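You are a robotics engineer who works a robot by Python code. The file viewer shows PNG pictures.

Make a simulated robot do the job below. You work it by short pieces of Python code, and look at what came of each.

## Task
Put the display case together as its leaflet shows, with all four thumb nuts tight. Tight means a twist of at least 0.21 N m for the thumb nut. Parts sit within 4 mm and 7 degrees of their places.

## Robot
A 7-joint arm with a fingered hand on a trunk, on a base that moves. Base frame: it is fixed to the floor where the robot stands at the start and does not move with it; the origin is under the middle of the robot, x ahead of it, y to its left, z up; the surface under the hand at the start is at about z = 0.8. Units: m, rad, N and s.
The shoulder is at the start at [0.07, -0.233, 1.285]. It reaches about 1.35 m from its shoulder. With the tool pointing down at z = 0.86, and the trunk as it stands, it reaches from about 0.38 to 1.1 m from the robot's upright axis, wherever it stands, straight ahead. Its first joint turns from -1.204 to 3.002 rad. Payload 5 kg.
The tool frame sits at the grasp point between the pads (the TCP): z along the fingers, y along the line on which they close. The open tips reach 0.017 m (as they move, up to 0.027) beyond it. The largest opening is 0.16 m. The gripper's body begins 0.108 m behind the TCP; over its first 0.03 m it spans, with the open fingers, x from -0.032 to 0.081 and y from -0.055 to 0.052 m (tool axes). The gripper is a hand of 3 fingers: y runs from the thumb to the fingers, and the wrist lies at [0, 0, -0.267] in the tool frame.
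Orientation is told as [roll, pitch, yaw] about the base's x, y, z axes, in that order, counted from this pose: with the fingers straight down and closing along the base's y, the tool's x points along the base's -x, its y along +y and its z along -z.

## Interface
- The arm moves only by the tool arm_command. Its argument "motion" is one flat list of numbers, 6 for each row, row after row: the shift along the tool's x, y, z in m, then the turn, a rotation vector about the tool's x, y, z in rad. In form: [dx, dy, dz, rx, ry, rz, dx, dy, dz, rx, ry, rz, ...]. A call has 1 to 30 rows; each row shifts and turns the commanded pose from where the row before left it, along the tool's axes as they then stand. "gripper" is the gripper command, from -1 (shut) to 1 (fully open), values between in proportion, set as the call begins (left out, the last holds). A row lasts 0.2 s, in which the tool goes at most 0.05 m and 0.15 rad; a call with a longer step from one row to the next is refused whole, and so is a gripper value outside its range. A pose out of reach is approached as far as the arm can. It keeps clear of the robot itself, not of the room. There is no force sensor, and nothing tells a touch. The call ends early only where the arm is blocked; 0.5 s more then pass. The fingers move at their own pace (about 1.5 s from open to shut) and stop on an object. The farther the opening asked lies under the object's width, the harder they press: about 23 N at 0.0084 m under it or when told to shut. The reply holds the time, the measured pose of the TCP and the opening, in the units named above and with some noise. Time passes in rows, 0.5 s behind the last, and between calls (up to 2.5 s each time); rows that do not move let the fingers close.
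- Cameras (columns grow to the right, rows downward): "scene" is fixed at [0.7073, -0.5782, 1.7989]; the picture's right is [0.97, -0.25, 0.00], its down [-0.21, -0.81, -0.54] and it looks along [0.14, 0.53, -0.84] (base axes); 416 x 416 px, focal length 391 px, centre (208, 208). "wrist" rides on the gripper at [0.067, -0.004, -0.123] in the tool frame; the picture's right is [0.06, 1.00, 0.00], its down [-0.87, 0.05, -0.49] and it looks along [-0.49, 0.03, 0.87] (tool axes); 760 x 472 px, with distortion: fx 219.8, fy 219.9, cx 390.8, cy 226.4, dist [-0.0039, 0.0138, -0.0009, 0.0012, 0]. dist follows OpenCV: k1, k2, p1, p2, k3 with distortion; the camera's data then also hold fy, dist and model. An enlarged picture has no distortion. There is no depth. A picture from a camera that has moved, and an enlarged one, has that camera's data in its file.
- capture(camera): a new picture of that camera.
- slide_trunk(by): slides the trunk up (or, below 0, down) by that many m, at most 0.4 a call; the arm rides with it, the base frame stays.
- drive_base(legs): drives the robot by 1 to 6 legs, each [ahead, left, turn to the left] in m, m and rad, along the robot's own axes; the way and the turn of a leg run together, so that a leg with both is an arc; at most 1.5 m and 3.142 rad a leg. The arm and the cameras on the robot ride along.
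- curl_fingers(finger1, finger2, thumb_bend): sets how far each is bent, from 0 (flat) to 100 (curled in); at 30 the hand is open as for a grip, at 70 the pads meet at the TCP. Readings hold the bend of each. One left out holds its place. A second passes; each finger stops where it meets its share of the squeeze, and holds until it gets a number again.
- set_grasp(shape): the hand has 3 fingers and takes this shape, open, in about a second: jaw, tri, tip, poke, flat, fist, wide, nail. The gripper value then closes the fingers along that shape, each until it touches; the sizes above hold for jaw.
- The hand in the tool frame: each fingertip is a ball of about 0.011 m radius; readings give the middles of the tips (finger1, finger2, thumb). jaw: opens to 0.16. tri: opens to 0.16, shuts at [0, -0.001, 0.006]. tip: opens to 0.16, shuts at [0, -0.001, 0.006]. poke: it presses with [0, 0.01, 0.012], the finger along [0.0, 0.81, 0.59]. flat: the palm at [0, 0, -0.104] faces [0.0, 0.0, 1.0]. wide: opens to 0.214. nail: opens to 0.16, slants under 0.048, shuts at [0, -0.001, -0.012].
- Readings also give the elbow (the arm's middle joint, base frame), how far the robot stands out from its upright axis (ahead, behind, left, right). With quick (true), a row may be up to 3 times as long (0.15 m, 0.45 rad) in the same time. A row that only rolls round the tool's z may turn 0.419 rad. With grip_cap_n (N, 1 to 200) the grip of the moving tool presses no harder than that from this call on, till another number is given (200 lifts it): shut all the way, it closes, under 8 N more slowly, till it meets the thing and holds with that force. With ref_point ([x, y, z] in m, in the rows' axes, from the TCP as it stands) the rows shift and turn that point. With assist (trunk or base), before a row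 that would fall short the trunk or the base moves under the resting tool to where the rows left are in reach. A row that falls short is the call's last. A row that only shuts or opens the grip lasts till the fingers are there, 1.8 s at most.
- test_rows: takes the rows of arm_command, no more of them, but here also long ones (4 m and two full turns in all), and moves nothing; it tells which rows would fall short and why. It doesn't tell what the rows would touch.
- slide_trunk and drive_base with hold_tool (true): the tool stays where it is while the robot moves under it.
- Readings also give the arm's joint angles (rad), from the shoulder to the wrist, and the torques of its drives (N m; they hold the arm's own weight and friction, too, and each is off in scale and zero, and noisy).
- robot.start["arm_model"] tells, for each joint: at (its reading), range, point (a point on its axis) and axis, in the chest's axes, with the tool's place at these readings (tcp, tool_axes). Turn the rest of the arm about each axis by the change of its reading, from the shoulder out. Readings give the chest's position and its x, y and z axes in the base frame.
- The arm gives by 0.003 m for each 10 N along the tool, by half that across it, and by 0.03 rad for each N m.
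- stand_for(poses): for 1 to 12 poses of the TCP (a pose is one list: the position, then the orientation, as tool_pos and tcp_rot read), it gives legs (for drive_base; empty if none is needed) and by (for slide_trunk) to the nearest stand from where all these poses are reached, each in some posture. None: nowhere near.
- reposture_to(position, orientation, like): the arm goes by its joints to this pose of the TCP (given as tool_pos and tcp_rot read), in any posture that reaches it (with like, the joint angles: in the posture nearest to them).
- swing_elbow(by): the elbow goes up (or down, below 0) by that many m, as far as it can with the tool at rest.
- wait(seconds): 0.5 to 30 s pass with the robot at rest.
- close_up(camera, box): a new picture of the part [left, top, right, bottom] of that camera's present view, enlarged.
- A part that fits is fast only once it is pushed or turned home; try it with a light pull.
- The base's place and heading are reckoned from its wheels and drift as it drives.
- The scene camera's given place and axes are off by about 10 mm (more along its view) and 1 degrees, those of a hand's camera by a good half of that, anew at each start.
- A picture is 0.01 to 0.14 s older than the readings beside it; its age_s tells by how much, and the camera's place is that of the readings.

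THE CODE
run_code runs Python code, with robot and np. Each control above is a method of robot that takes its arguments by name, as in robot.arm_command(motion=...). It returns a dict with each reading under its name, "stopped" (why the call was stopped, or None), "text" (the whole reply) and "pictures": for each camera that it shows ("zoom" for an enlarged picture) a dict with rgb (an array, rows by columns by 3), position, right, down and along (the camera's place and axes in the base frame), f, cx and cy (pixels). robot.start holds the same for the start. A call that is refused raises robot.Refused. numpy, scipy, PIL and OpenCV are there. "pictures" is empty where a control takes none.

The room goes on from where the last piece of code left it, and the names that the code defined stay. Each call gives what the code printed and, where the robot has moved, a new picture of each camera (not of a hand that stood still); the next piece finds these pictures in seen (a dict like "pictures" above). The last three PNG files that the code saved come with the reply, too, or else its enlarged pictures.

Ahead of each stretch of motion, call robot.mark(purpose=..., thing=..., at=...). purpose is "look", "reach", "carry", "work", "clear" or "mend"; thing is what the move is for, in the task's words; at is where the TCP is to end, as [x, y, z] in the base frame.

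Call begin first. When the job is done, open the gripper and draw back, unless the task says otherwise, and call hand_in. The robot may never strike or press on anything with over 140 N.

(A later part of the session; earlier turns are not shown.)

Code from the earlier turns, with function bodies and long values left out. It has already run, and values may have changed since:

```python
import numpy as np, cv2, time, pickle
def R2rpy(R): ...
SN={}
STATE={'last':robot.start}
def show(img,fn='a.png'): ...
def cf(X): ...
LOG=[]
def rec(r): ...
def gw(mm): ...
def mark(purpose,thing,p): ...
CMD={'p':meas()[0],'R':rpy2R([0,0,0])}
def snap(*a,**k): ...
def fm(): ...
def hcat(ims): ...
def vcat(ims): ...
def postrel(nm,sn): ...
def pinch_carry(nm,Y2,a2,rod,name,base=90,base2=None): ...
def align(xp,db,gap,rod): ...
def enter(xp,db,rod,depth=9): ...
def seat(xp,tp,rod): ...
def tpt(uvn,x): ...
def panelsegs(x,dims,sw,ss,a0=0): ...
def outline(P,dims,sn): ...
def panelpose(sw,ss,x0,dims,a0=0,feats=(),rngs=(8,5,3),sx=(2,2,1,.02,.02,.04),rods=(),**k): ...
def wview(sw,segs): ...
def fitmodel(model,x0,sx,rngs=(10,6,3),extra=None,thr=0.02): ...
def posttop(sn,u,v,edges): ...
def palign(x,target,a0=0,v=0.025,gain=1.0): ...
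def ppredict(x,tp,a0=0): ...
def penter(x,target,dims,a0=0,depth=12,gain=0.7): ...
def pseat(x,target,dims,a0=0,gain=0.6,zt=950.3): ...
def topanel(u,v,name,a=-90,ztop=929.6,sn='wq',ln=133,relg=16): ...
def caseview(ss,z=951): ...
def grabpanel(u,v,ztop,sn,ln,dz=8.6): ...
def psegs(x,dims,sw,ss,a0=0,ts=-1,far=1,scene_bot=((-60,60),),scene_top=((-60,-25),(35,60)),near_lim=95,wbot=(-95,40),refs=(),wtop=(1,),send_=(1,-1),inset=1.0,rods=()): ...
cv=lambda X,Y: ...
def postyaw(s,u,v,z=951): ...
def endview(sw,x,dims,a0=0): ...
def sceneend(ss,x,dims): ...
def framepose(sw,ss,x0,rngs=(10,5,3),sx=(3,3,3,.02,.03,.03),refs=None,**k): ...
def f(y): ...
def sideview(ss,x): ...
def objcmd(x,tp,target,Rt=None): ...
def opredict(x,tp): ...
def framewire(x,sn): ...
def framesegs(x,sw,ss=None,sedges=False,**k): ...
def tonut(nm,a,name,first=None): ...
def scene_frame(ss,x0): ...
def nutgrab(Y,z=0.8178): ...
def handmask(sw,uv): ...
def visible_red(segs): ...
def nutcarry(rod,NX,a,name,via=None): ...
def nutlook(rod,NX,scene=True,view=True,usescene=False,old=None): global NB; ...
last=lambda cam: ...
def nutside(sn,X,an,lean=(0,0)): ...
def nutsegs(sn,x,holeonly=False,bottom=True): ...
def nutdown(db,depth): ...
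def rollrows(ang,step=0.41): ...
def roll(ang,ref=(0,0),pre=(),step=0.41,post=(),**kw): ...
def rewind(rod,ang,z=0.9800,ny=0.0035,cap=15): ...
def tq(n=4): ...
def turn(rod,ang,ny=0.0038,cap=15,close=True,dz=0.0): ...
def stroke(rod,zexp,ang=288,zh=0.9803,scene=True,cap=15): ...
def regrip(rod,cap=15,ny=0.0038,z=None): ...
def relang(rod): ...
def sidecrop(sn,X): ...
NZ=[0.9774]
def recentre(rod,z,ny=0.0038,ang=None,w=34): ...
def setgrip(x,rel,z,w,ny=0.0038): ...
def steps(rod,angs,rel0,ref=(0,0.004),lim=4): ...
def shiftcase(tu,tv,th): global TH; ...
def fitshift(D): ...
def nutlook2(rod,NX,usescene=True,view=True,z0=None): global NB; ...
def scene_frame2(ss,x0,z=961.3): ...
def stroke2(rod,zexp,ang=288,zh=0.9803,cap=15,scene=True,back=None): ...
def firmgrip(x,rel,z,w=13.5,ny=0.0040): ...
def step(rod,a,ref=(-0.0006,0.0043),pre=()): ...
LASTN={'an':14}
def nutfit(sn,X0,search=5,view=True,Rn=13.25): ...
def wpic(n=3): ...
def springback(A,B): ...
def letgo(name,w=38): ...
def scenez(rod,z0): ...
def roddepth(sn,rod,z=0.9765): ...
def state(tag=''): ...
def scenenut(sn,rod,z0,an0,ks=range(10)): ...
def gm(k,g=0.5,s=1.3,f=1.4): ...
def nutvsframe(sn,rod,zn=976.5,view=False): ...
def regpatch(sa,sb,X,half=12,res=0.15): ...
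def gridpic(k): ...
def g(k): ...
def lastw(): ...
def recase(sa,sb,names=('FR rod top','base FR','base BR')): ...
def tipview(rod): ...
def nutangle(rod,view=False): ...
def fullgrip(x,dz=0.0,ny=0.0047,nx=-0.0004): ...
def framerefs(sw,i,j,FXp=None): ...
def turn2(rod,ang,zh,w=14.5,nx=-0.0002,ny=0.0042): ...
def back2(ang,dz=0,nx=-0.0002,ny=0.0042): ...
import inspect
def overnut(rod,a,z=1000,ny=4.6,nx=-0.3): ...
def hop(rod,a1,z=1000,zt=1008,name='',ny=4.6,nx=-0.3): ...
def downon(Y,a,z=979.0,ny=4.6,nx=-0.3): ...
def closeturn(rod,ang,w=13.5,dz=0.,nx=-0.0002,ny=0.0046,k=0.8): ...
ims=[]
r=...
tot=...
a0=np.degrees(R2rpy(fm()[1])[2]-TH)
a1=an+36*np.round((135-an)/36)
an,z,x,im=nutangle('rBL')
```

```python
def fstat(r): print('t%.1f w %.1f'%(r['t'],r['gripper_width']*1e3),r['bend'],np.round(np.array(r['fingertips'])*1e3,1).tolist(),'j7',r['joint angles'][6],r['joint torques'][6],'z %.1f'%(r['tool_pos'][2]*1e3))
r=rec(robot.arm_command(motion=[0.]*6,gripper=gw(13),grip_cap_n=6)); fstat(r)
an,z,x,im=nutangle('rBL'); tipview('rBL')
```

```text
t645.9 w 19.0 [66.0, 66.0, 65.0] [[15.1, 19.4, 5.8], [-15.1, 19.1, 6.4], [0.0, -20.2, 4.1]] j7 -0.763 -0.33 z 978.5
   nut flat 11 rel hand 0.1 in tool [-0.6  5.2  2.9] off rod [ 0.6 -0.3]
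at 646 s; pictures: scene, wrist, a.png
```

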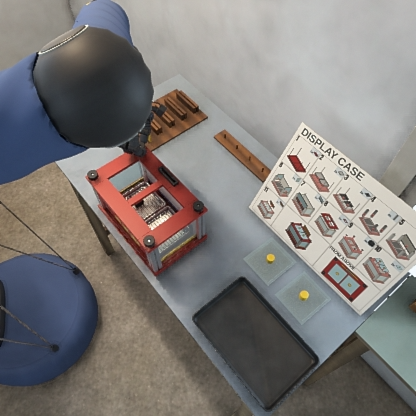

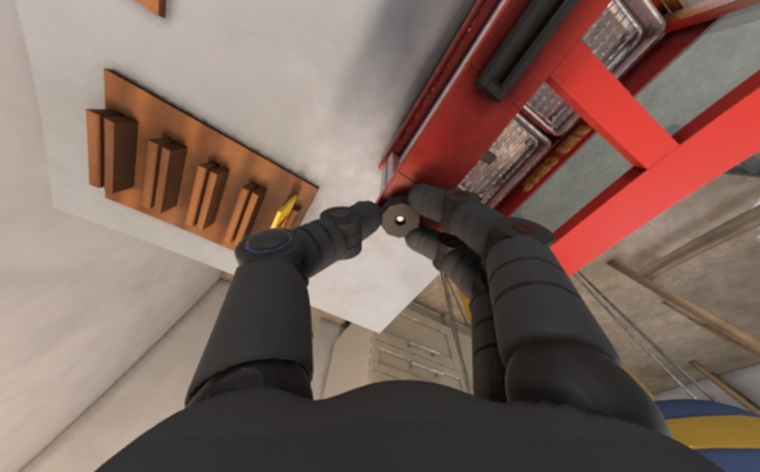

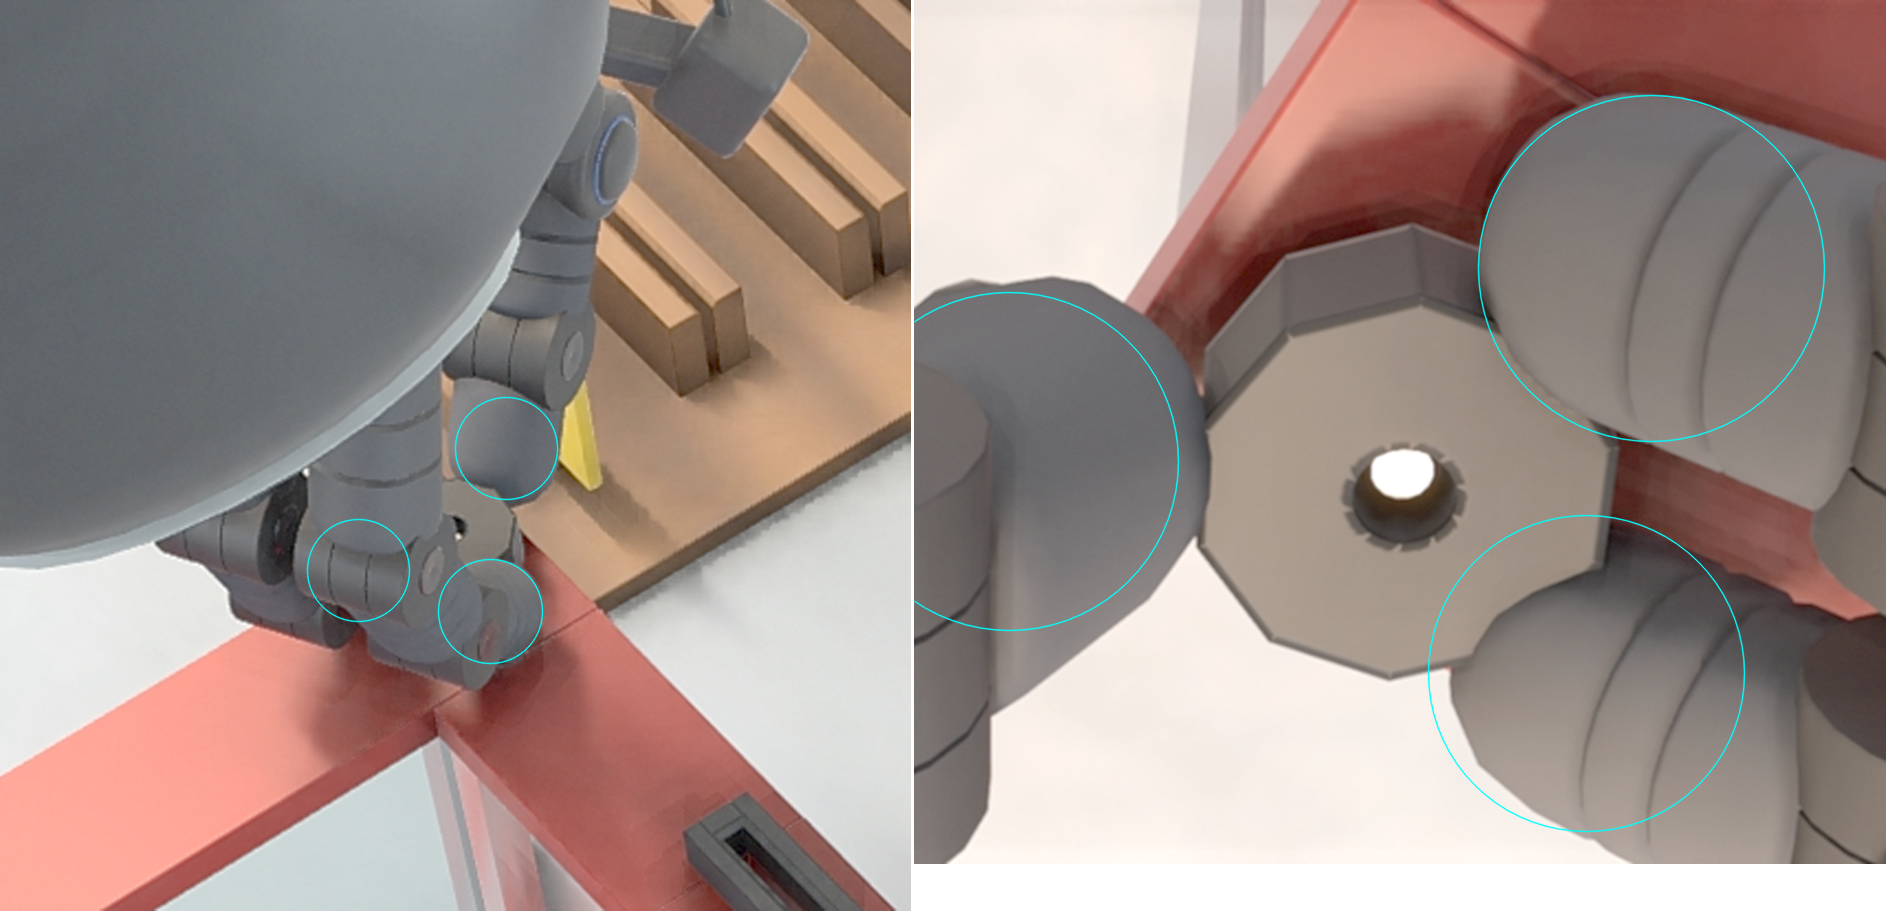

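```python
r=rec(robot.arm_command(motion=[0.]*12,gripper=gw(13),grip_cap_n=200)); fstat(r)
an,z,x,im=nutangle('rBL'); LASTN['an']=an; tipview('rBL')
```

```text
t646.8 w 17.1 [67.0, 66.0, 66.0] [[14.6, 17.3, 6.0], [-15.2, 17.6, 6.3], [0.5, -18.7, 3.1]] j7 -0.763 -0.3 z 978.5
   nut flat 10 rel hand -0.9 in tool [-0.7  5.2  2.8] off rod [ 0.7 -0.3]
at 647 s; pictures: scene, wrist, a.png
```

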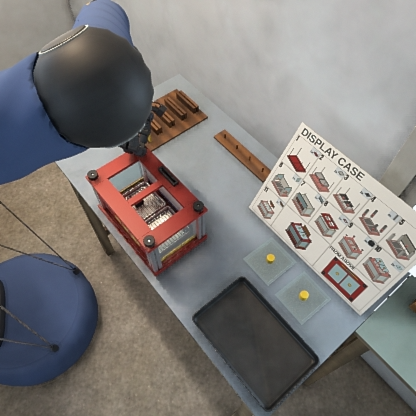

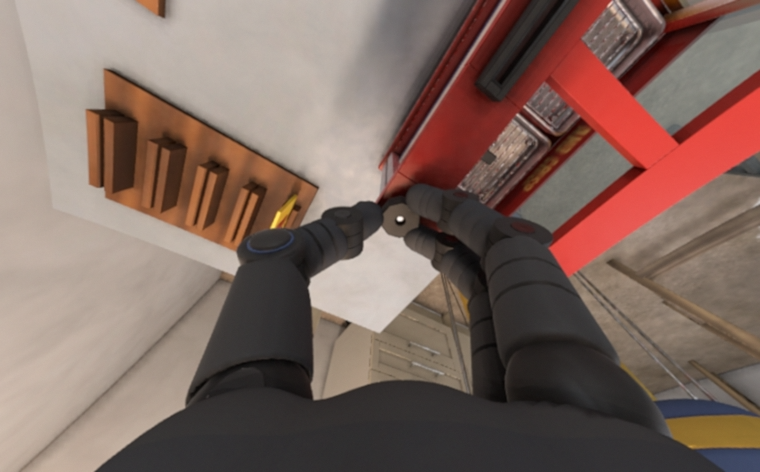

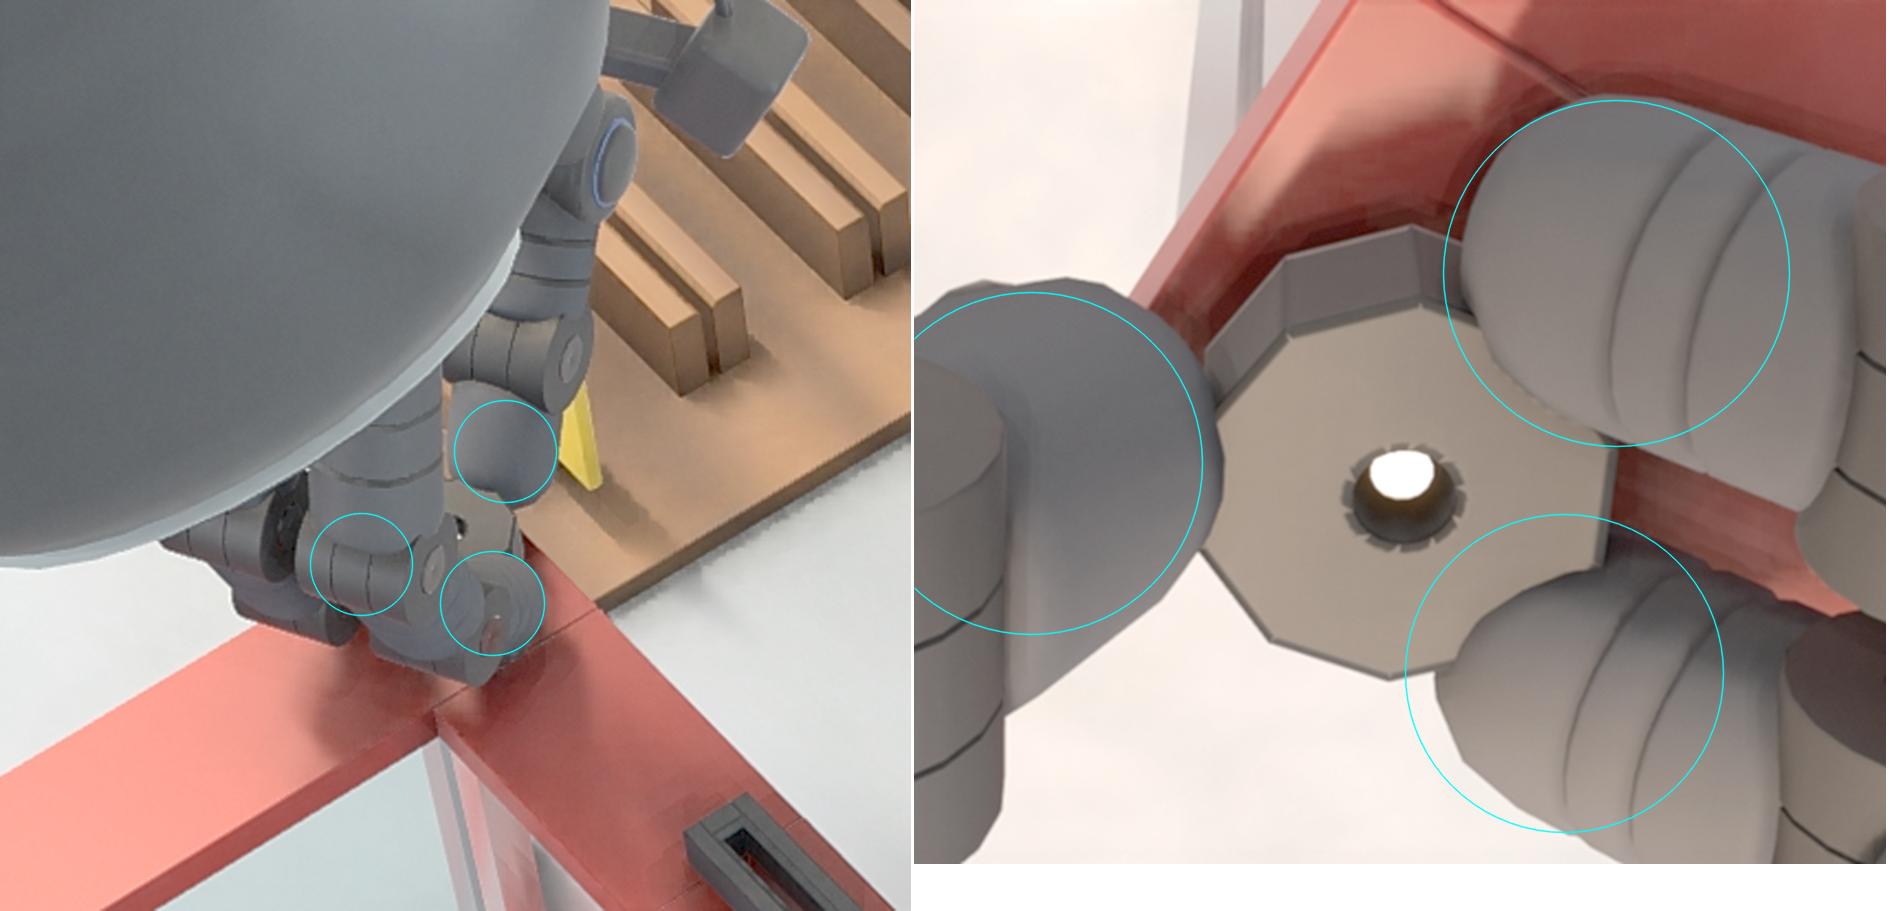

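```python
mark('work','first thumb nut',CMD['p'])
for i in range(2):
    s,t7,im=step('rBL',0.45,(-0.0004,0.0050),pre=[(0,0,-0.0004,0,0,0)] if i==0 else ())
    fstat(STATE['last'])
    if s>12 or STATE['last']['gripper_width']<0.016: break
tipview('rBL')
```

```text
roll t648.1 tcp [-125.    79.7  979.4] a 93.31 zdir(u,v) [-0.9 -1.1] | err [-3.5 -2.5  1.4] [-1.1  0.9  5.6] | w 16.9 q [ 2.    0.23 -1.96  2.02 -1.14  0.26 -0.33]
   tq [47.55, 0.34, 26.54, -11.69, 0.7, -0.26, -0.45] [[15.3, 16.4, 5.6], [-15.0, 18.9, 5.9], [0.1, -17.6, 4.2]]
   nut flat -4 rel hand 10.7 in tool [-1.7  5.1  3.6] off rod [-1.5 -0.3]
   hand turned 25.6, slip 11.6, j7 -0.45
t648.1 w 16.9 [67.0, 66.0, 66.0] [[15.3, 16.4, 5.6], [-15.0, 18.9, 5.9], [0.1, -17.6, 4.2]] j7 -0.326 -0.45 z 979.4
roll t649.2 tcp [-121.4   79.6  980.7] a 67.53 zdir(u,v) [-2.2 -0.2] | err [-2.  -2.1  2.7] [-0.2  2.2  5.6] | w 13.1 q [ 1.98  0.25 -1.93  2.02 -1.18  0.25  0.11]
   tq [49.52, -1.22, 26.86, -12.48, 0.23, -0.93, -0.32] [[14.8, 15.0, 6.0], [-15.0, 18.2, 7.7], [0.2, -17.3, 3.9]]
   nut flat 16 rel hand -15.5 in tool [-1.6  5.5  4.3] off rod [-0.5  0.5]
   hand turned 25.8, slip 9.8, j7 -0.32
t649.2 w 13.1 [68.0, 66.0, 67.0] [[14.8, 15.0, 6.0], [-15.0, 18.2, 7.7], [0.2, -17.3, 3.9]] j7 0.113 -0.32 z 980.7
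at 649 s; pictures: scene, wrist, a.png
```

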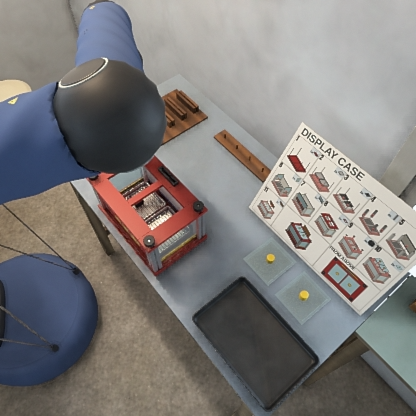

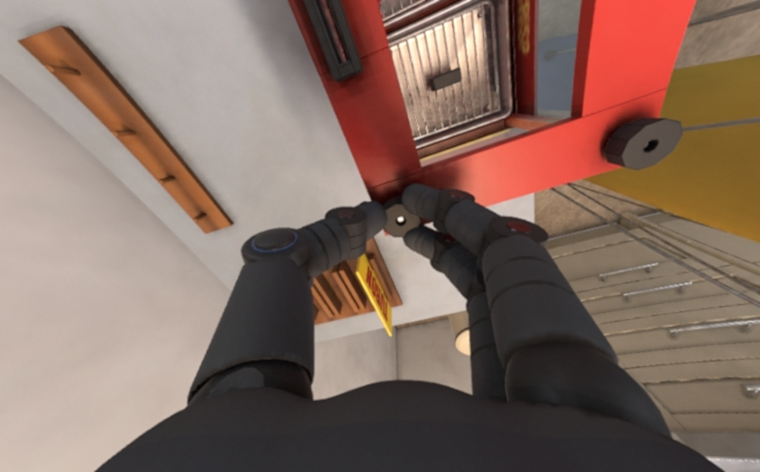

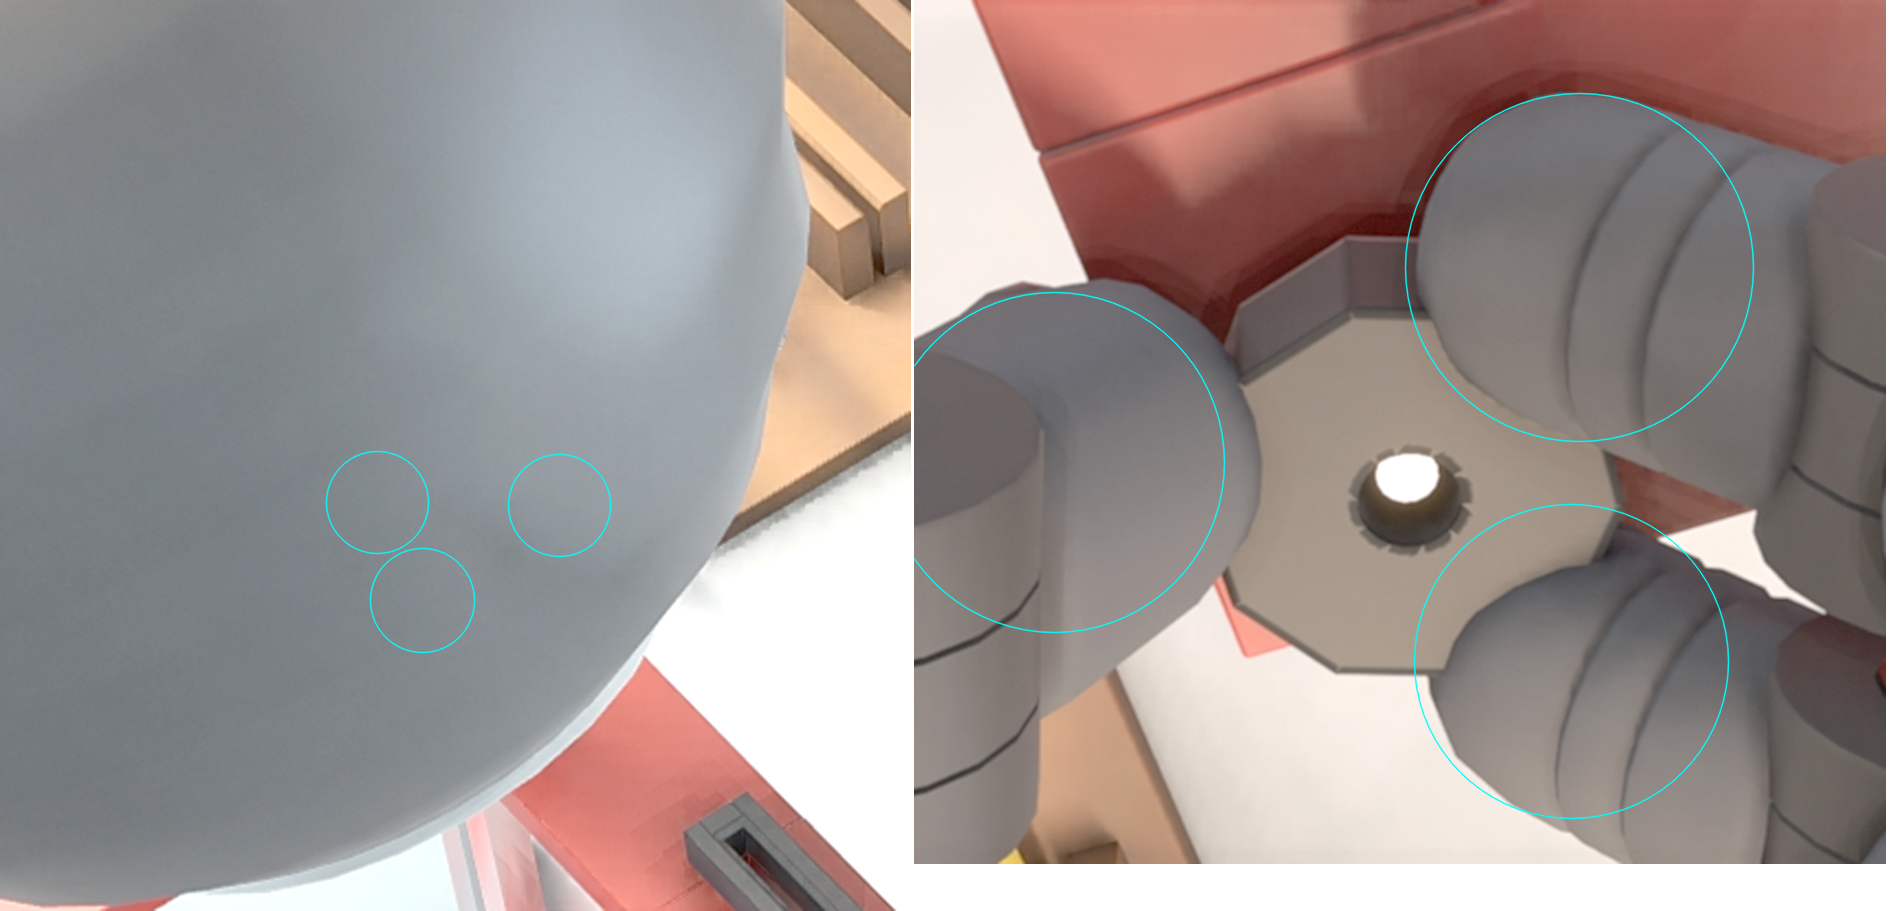

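```python
def ecc(a,b,mask,mode=cv2.MOTION_EUCLIDEAN):
    f=lambda x:cv2.GaussianBlur(np.log(x.astype(np.float32).mean(2)+10),(0,0),1.2)
    M=np.eye(2,3,dtype=np.float32)
    cc,M=cv2.findTransformECC(f(a),f(b),M,mode,(cv2.TERM_CRITERIA_EPS|cv2.TERM_CRITERIA_COUNT,200,1e-7),mask,1); return M
def jit(names,c=None):
    a=SN[names[0]]['img']; H_,W_=a.shape[:2]
    for k in names[1:]:
        b=SN[k]['img']; out=[]
        for cx,cy,r in c:
            m=np.zeros((H_,W_),np.uint8); cv2.circle(m,(cx,cy),r,255,-1); M=ecc(a,b,m)
            d=M@np.array([cx,cy,1])-[cx,cy]; out.append('(%.2f,%.2f)mm %.2fdeg'%(d[0]/9.4,d[1]/9.4,np.degrees(np.arctan2(M[1,0],M[0,0]))))
        print(k,out)
print(SN['wc0']['img'].shape)
jit(['wc0','wc1','wc2','wc3'],[(208,208,45),(170,105,45),(80,200,50),(330,90,55),(300,310,55)])
for i in range(4): snap('wd%d'%i,'wrist',(365,185,435,250),S=6)
jit(['wd0','wd1','wd2','wd3'],[(208,208,45),(170,105,45),(80,200,50),(330,90,55),(300,310,55)])
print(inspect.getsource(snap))
for l in LOG:
    if 545<l['t']<621: print('%.1f'%l['t'],np.round(cf(np.array(l['tool_pos']))*1e3,1),round(l['gripper_width']*1e3,1),l['joint angles'])
```

```text
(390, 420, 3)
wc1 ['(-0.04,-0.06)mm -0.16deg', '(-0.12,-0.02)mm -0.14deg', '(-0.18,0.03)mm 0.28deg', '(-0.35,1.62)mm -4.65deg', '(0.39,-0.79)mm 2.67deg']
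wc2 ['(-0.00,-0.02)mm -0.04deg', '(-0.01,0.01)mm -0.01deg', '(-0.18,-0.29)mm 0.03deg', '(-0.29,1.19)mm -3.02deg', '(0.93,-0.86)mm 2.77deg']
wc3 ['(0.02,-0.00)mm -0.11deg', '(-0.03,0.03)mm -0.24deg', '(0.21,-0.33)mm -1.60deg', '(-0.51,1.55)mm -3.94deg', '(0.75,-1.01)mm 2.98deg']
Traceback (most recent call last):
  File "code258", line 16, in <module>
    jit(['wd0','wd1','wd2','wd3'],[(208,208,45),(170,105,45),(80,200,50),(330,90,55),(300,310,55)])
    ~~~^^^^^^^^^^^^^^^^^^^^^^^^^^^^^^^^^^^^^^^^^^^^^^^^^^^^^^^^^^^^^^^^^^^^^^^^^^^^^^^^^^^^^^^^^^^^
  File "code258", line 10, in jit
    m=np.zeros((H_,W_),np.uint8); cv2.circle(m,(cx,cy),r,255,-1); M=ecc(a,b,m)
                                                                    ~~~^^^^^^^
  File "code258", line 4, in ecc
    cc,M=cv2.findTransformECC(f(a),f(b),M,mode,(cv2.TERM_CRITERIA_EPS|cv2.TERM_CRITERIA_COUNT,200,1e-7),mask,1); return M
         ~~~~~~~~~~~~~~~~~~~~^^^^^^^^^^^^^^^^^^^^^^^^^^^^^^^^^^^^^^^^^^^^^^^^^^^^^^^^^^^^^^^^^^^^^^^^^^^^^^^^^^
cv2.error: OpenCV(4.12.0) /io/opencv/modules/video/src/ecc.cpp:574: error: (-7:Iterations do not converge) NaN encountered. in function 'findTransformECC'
at 649 s; pictures: 2416_zoom.png, 2417_zoom.png, 2418_zoom.png
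```

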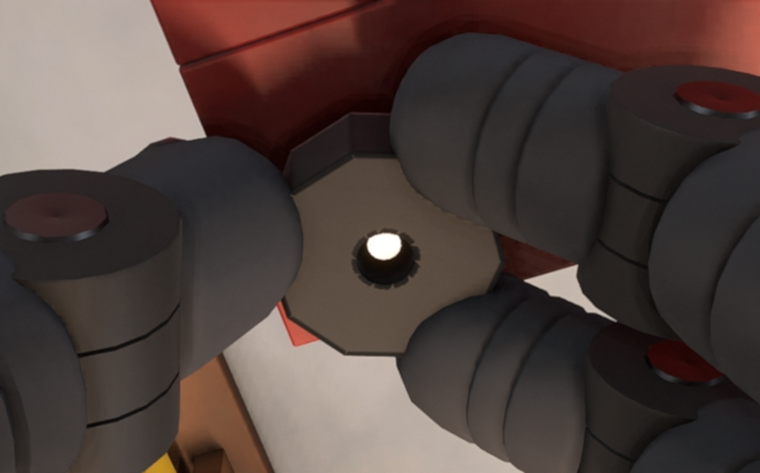

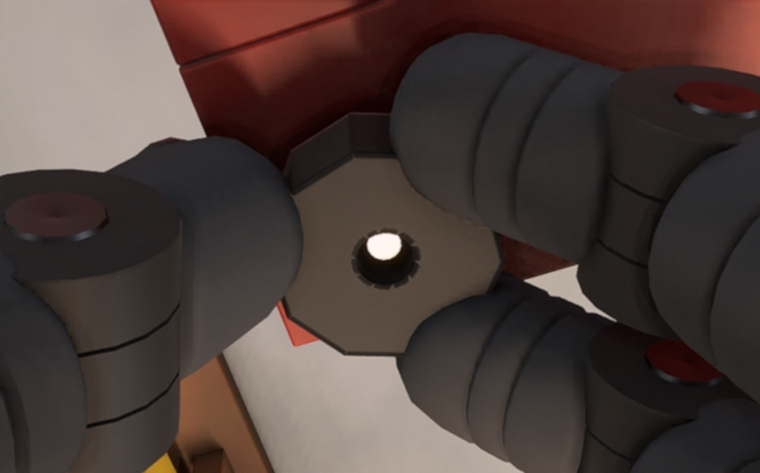

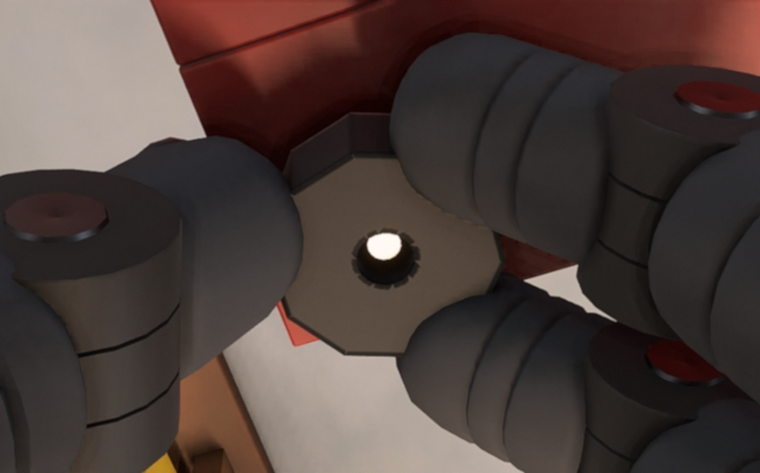

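```python
def gn(k):
    a=SN[k]['img'].astype(np.float32).mean(2); return np.log(a+8)-np.log(a+8).mean()
D=[np.uint8(np.clip(128+500*(gn(k)-gn('wc0')),0,255)) for k in ['wc1','wc2','wc3']]+[np.uint8(np.clip(128+500*(gn(k)-gn('wd0')),0,255)) for k in ['wd1','wd2','wd3']]
D=[np.dstack([d]*3) for d in D]; show(vcat([hcat(D[:3]),hcat(D[3:])]))
for l in LOG:
    if 545<l['t']<650: print('%.1f'%l['t'],np.round(cf(np.array(l['tool_pos']))*1e3,1),round(l['gripper_width']*1e3,1),l['joint torques'])
```

```text
546.1 [124.  -74.4 998.2] 20.5 [38.82, -11.3, 22.54, -11.19, -0.23, -0.38, -0.57]
546.9 [121.7 -73.7 993.7] 20.5 [39.33, -9.97, 23.46, -10.45, -0.26, -0.38, -0.42]
548.5 [121.7 -73.2 986.1] 20.5 [40.03, -9.2, 22.56, -10.2, -0.22, -0.19, -0.35]
551.9 [125.1 -78.  983.4] 18.1 [39.98, -9.35, 23.09, -8.84, -1.03, -0.4, -0.18]
556.9 [121.1 -75.2 982.5] 35.9 [38.49, -9.19, 20.84, -10.37, -0.33, -0.1, -0.34]
561.2 [125.5 -79.6 980.5] 19.1 [41.48, -8.15, 24.3, -8.81, -0.47, -0.3, -0.37]
566.0 [121.  -76.3 980.7] 37.2 [40.09, -9.7, 22.09, -9.4, -0.26, -0.53, -0.39]
570.5 [124.4 -78.4 980.4] 19.5 [41.03, -7.81, 24.44, -9.95, -1.03, -0.83, -0.34]
575.3 [121.4 -76.4 979.5] 36.3 [40.67, -10.2, 22.54, -9.87, -0.44, -0.03, -0.38]
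579.5 [123.4 -78.9 980.9] 19.6 [40.62, -7.21, 24.59, -9.86, -0.35, -0.77, -0.46]
583.1 [127.  -71.4 979.5] 35.2 [38.93, -8.77, 22.1, -9.07, -0.34, -0.34, -0.38]
587.3 [124.5 -78.8 979.9] 19.0 [41.35, -10.38, 27.52, -8.16, 0.95, 0.32, -0.26]
592.2 [120.2 -75.4 980.8] 36.6 [41.18, -8.66, 22.17, -9.29, -0.33, -0.11, -0.44]
594.9 [121.9 -73.  979.6] 19.1 [39.97, -9.22, 22.16, -9.04, 0.01, -0.77, -0.26]
596.2 [122.  -71.4 980.4] 19.7 [41.23, -10.25, 23.71, -10.37, -0.3, -0.61, -0.36]
597.5 [123.2 -70.7 979.9] 19.2 [41.69, -9.8, 22.94, -11.45, 0.04, -0.86, -0.35]
598.8 [126.  -70.8 980.2] 19.9 [40.83, -9.8, 23.99, -10.2, 0.0, -0.93, -0.2]
600.0 [128.5 -71.5 980.3] 19.3 [40.63, -8.99, 25.55, -12.03, -0.17, -1.39, -0.33]
601.4 [129.3 -73.4 980.3] 19.1 [42.38, -9.2, 26.12, -12.4, 0.04, -1.36, -0.53]
602.5 [129.2 -75.5 979.6] 19.2 [43.24, -10.26, 24.86, -12.09, -1.16, -1.4, -0.39]
603.6 [126.9 -77.8 980.4] 19.2 [40.8, -7.77, 24.68, -12.22, -0.82, -1.62, -0.31]
604.9 [126.9 -78.4 979.7] 19.1 [43.23, -6.43, 24.08, -13.2, -1.4, -1.99, -0.05]
606.0 [122.9 -77.9 980.2] 19.2 [39.15, -7.14, 19.81, -7.8, -1.69, 0.05, -0.23]
606.5 [123.  -77.9 980.2] 19.2 [40.83, -7.86, 20.87, -9.59, -1.61, -0.08, -0.03]
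607.0 [123.  -77.9 980.3] 19.2 [39.85, -8.88, 21.44, -8.12, -1.46, 0.06, -0.1]
608.5 [123.1 -77.8 980.1] 36.7 [38.43, -9.65, 24.18, -8.73, -0.07, -0.32, -0.31]
610.5 [128.7 -71.6 980.2] 36.7 [39.32, -9.07, 22.29, -9.18, -0.01, -0.22, -0.3]
612.7 [128.2 -75.9 980.1] 19.6 [42.42, -10.66, 27.77, -12.67, 1.45, -1.85, -0.07]
613.6 [129.3 -77.3 978.7] 19.7 [41.87, -9.93, 26.57, -11.94, 0.69, -1.51, 0.11]
614.1 [129.4 -77.2 978.7] 19.7 [42.17, -9.31, 26.37, -11.9, 0.41, -1.74, 0.1]
614.6 [129.4 -77.2 978.7] 19.7 [41.56, -9.88, 27.32, -11.89, 0.62, -1.7, -0.03]
615.1 [129.4 -77.2 978.8] 19.7 [41.73, -10.55, 25.54, -12.93, 0.78, -1.58, 0.0]
615.6 [129.4 -77.1 978.8] 19.5 [42.43, -9.78, 25.18, -12.15, 0.62, -1.46, 0.0]
617.0 [129.4 -75.4 980.1] 38.0 [39.75, -10.21, 23.4, -10.07, -0.35, -0.34, -0.25]
619.2 [125.1 -79.8 979.8] 14.2 [39.88, -8.58, 23.88, -12.19, -0.35, -1.44, -0.15]
620.5 [127.  -80.1 979.9] 38.3 [38.98, -10.01, 22.51, -9.93, -0.31, -0.21, -0.3]
627.0 [ -95.6   51.  1010.7] 38.6 [44.45, -0.85, 21.76, -13.78, -0.25, -0.23, -0.39]
628.4 [-130.7   70.7 1000.7] 38.6 [47.81, 2.41, 19.86, -13.7, -0.25, -0.23, -0.16]
629.7 [-128.3   72.1  979.9] 36.6 [45.04, 3.27, 21.13, -13.02, -0.22, -0.3, -0.46]
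631.9 [-129.3   74.6  980.6] 15.5 [49.09, 3.53, 22.4, -14.08, -0.54, -0.33, -0.2]
632.4 [-129.4   74.6  980.8] 15.3 [47.97, 2.73, 23.61, -12.57, -0.53, -0.04, -0.37]
632.9 [-129.4   74.6  980.9] 15.4 [47.41, 2.96, 21.23, -13.87, -0.54, -0.35, -0.39]
633.4 [-129.4   74.6  980.9] 16.0 [47.18, 3.56, 22.15, -12.97, -0.55, -0.07, -0.31]
634.0 [-129.4   74.6  980.9] 15.1 [47.99, 3.33, 21.84, -11.92, -0.63, -0.09, -0.19]
635.2 [-128.5   78.9  981.2] 16.0 [48.34, 3.23, 22.97, -11.46, 0.06, 0.1, -0.48]
636.5 [-127.4   79.9  981.7] 14.5 [46.64, -0.99, 24.73, -12.79, 0.14, -0.2, -0.29]
637.7 [-126.1   80.2  981. ] 15.4 [47.23, 0.3, 26.09, -13.21, 0.63, -0.39, -0.23]
639.4 [-125.7   80.1  979.9] 15.4 [49.83, -0.29, 27.07, -12.98, 0.91, -0.62, -0.38]
640.6 [-123.    78.5  980.6] 15.4 [50.16, -0.85, 27.98, -12.12, 0.44, -1.21, -0.46]
641.9 [-121.9   77.2  980.5] 15.4 [48.97, 1.11, 23.19, -11.41, -0.73, -0.66, -0.33]
644.9 [-126.4   79.5  978.5] 37.3 [48.39, 3.26, 24.73, -10.89, -0.28, -0.45, -0.55]
645.9 [-126.3   79.7  978.5] 19.0 [48.4, 0.71, 24.27, -12.03, -0.29, -0.49, -0.33]
646.8 [-126.3   79.8  978.5] 17.1 [48.21, 0.79, 25.26, -11.51, -0.22, -0.74, -0.3]
648.1 [-125.    79.7  979.4] 16.9 [47.55, 0.34, 26.54, -11.69, 0.7, -0.26, -0.45]
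649.2 [-121.4   79.6  980.7] 13.1 [49.52, -1.22, 26.86, -12.48, 0.23, -0.93, -0.32]
at 649 s; pictures: a.png
```

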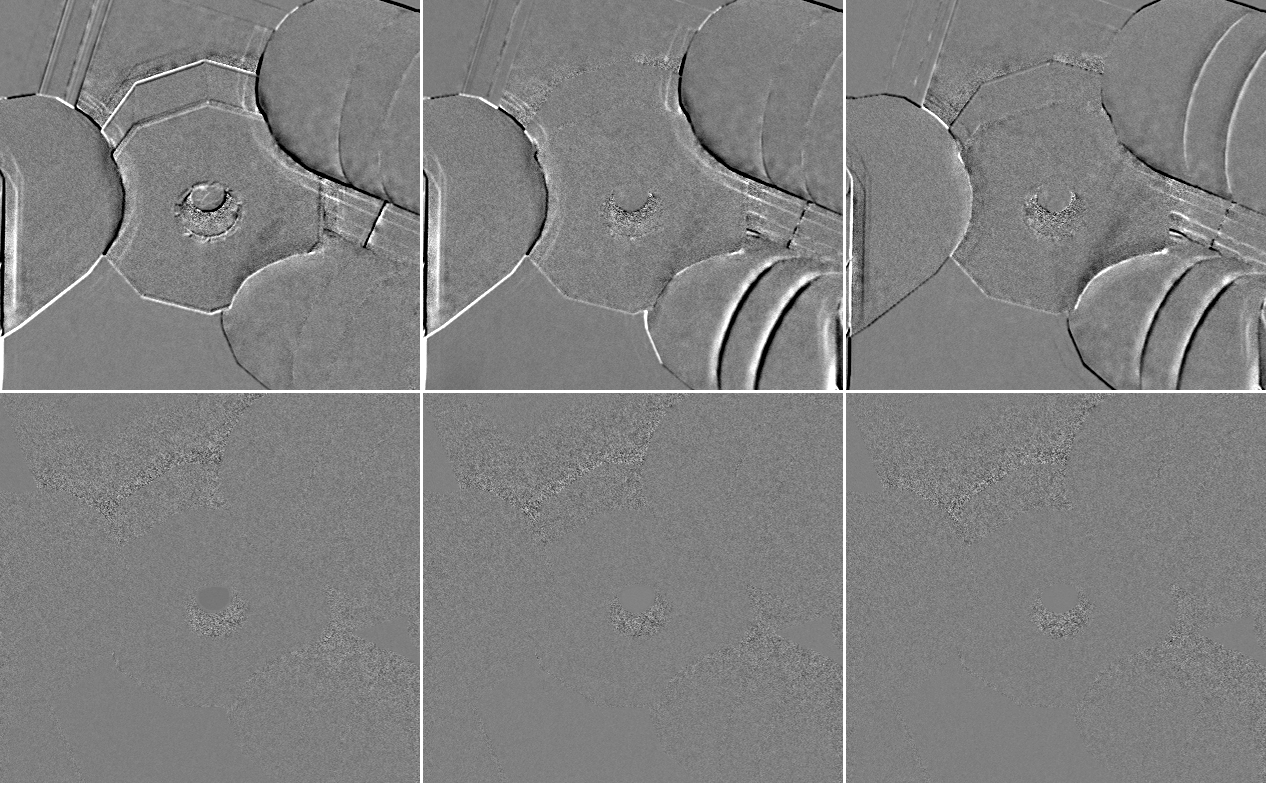

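```python
def probe(a=0.05,n=2,ref=(-0.001,0.005),**kw):
    q0=np.array(STATE['last']['joint angles']); A=wpic(1); k0='wp0'; snap(k0,'wrist',(365,185,435,250),S=6)
    r=roll(0,ref,pre=[(0,0,0,0,0,a/n)]*n,**kw); B=wpic(1); snap('wp1','wrist',(365,185,435,250),S=6)
    print('   dq',np.round((np.array(r['joint angles'])-q0)*1e3)); x=springback(A,B); fstat(r)
    an,z,x,im=nutangle(ROD[0]); return r
ROD=['rBL']
an,z,x,im=nutangle('rBL')
r=probe(0.06,2)
```

```text
   nut flat 16 rel hand -15.5 in tool [-1.6  5.5  4.3] off rod [-0.5  0.5]
roll t650.3 tcp [-122.8   79.7  979.2] a 63.81 zdir(u,v) [-6.7 -2.3] | err [-3.7 -1.8  1.2] [-2.3  6.7  0.6] | w 12.9 q [ 1.97  0.25 -1.92  2.01 -1.18  0.25  0.17]
   tq [47.83, 1.55, 21.94, -11.14, -1.0, -0.64, -0.26] [[15.0, 16.8, 6.7], [-14.9, 16.8, 6.0], [0.0, -18.7, 4.7]]
   dq [-5.  3.  7. -2. -5.  0. 60.]
   hand turned (mrad, u v z) [ -3.1   2.9 -63.6] shift [-1.  -1.7 -0.7] n 180 med res 0.82 => twist 2.12 N m
t650.3 w 12.9 [67.0, 67.0, 67.0] [[15.0, 16.8, 6.7], [-14.9, 16.8, 6.0], [0.0, -18.7, 4.7]] j7 0.173 -0.26 z 979.2
   nut flat 15 rel hand -12.8 in tool [0.1 5.7 3.2] off rod [-0.2 -0.8]
at 650 s; pictures: scene, wrist, 2426_zoom.png, 2427_zoom.png, 2428_zoom.png
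```

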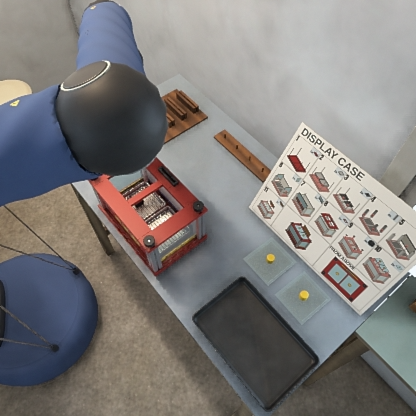

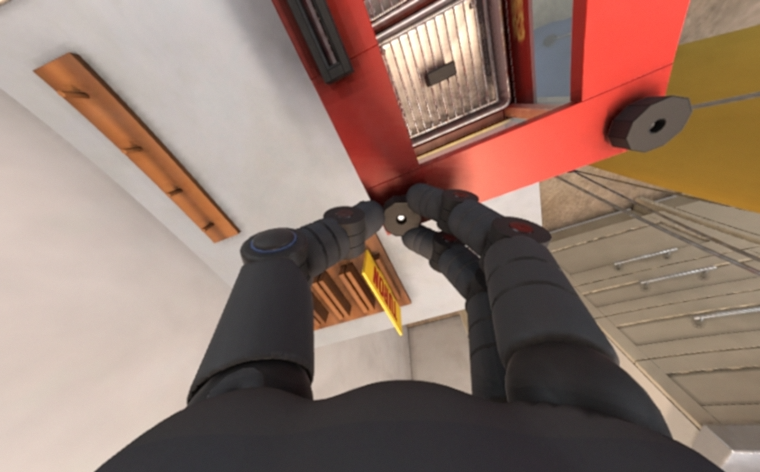

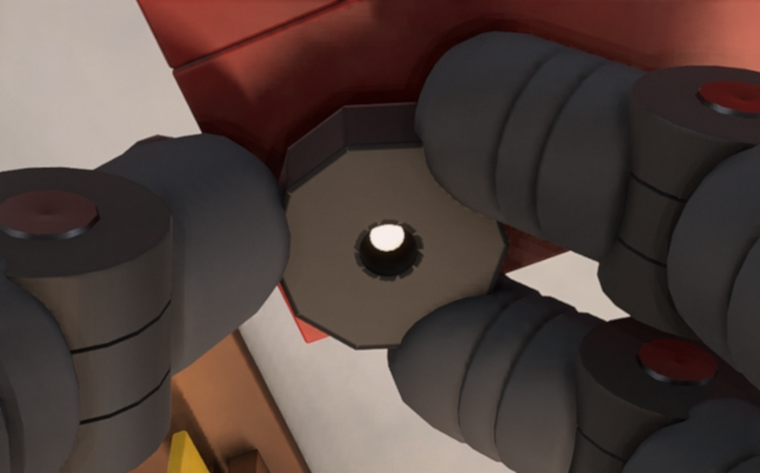

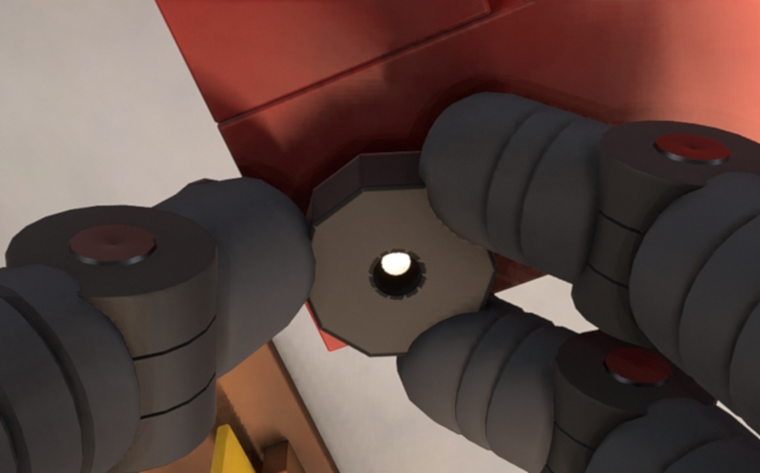

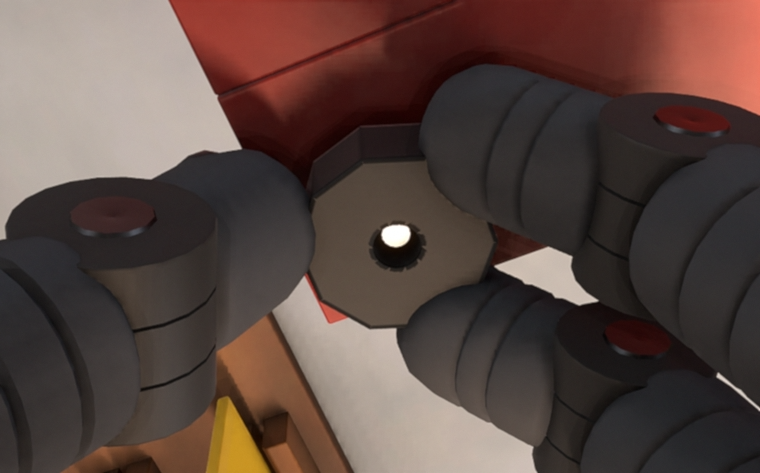

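```python
snap('we0','wrist',(365,185,435,250),S=6)
for i in (1,2,3):
    r=rec(robot.wait(seconds=0.5)); fstat(r); snap('we%d'%i,'wrist',(365,185,435,250),S=6)
D=[np.uint8(np.clip(128+500*(gn('we%d'%(i+1))-gn('we%d'%i)),0,255)) for i in range(3)]
D=[np.dstack([d]*3) for d in D]; show(hcat(D))
print(robot.start['text'][:1500])
```

```text
t650.8 w 14.8 [66.0, 66.0, 66.0] [[15.0, 17.7, 7.1], [-15.2, 18.3, 6.9], [-0.3, -19.0, 3.4]] j7 0.175 -0.35 z 979.4
t651.3 w 12.9 [67.0, 67.0, 67.0] [[15.1, 17.3, 6.4], [-15.3, 17.4, 6.7], [-0.3, -18.1, 3.6]] j7 0.173 -0.48 z 979.2
t651.8 w 13.6 [66.0, 66.0, 67.0] [[14.5, 18.1, 5.9], [-14.9, 18.5, 7.3], [0.3, -17.8, 4.1]] j7 0.175 -0.23 z 979.1
t: 0.0
tool_pos: [0.6629, 0.2033, 1.0978]
tcp_rot: [0.001, 0.002, -0.001]
gripper_width: 0.16
shape: jaw
bend: [30.0, 30.0, 30.0]
fingertips: [[0.0151, 0.091, 0.0072], [-0.0147, 0.0902, 0.0068], [-0.0003, -0.0917, 0.005]]
joint angles: [1.969, 0.04, -1.693, 1.672, -1.426, 0.38, 1.635]
joint torques: [50.89, 4.52, 26.69, -12.75, -0.39, -0.11, -0.34]
elbow: [0.5922, -0.2184, 1.499]
trunk travel left (down, up): [-0.675, 0.265]
robot x, y, heading: [0.0001, -0.0002, 0.004]
stands out: [0.715, 0.28, 0.307, 0.313]
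chest position: [0.0061, -0.0012, 1.2849]
chest axes: [[1.0, 0.0, -0.0048], [0.0, 1.0, 0.0011], [0.0048, -0.0011, 1.0]]
at 652 s; pictures: scene, wrist, a.png
```

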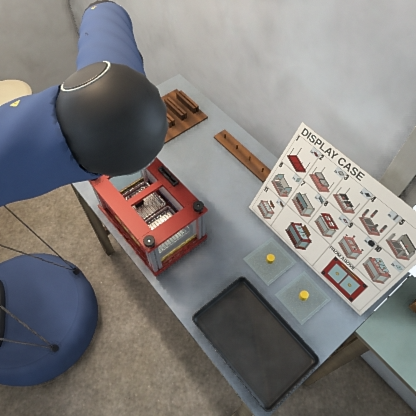

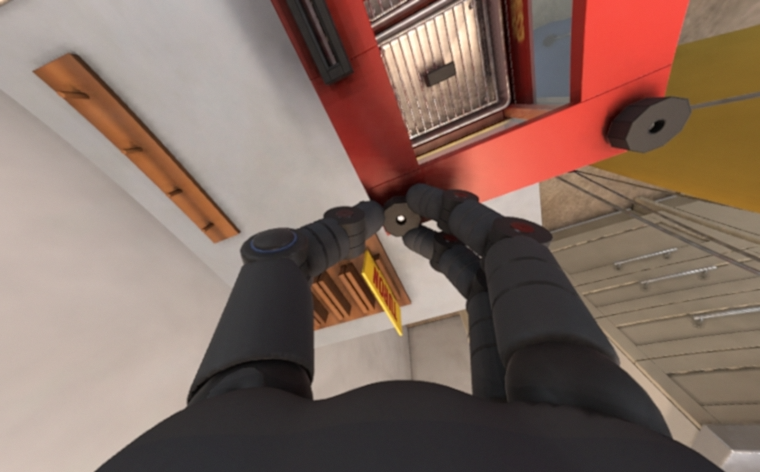

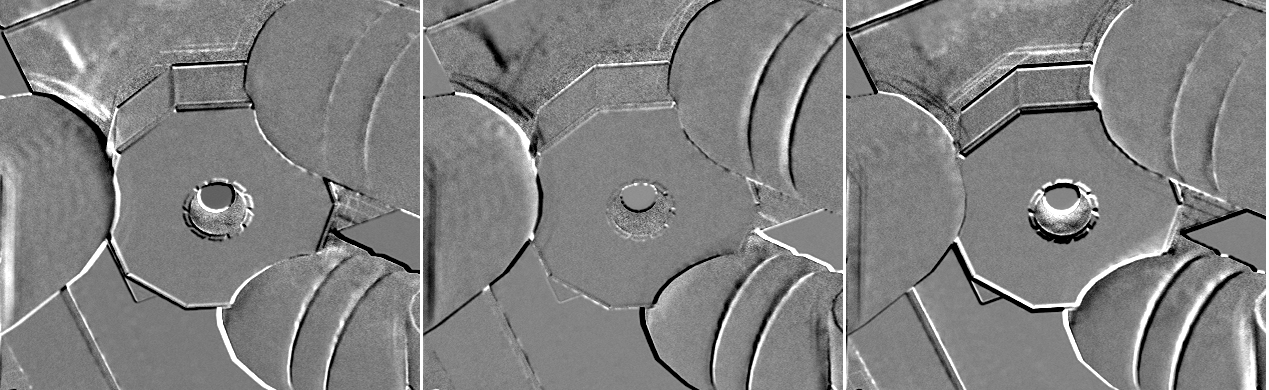

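```python
def jitter(n=2):
    snap('we0','wrist',(365,185,435,250),S=6)
    for i in range(1,n+1):
        r=rec(robot.wait(seconds=0.5)); fstat(r); snap('we%d'%i,'wrist',(365,185,435,250),S=6)
    D=[np.uint8(np.clip(128+500*(gn('we%d'%(i+1))-gn('we%d'%i)),0,255)) for i in range(n)]
    show(hcat([np.uint8(255*np.clip(SN['we%d'%n]['img']/255.*1.5,0,1)**0.55)]+[np.dstack([d]*3) for d in D]))
r=rec(robot.curl_fingers(finger1=67.2,finger2=67.2,thumb_bend=67.8)); fstat(r); print(r['joint torques'])
jitter(2)
```

```text
t653.1 w 24.8 [66.0, 66.0, 67.0] [[15.1, 17.7, 6.3], [-15.5, 16.5, 7.7], [0.2, -18.8, 6.5]] j7 0.173 -0.39 z 979.6
[47.82, 1.07, 21.52, -11.38, -0.7, -0.29, -0.39]
t653.7 w 24.0 [67.0, 66.0, 67.0] [[14.6, 16.8, 6.0], [-15.0, 18.2, 6.1], [0.0, -18.4, 5.5]] j7 0.173 -0.45 z 979.3
t654.2 w 24.1 [67.0, 66.0, 67.0] [[15.3, 16.9, 6.8], [-15.2, 17.2, 6.4], [0.0, -18.4, 5.5]] j7 0.173 -0.25 z 979.8
at 654 s; pictures: scene, wrist, a.png
```

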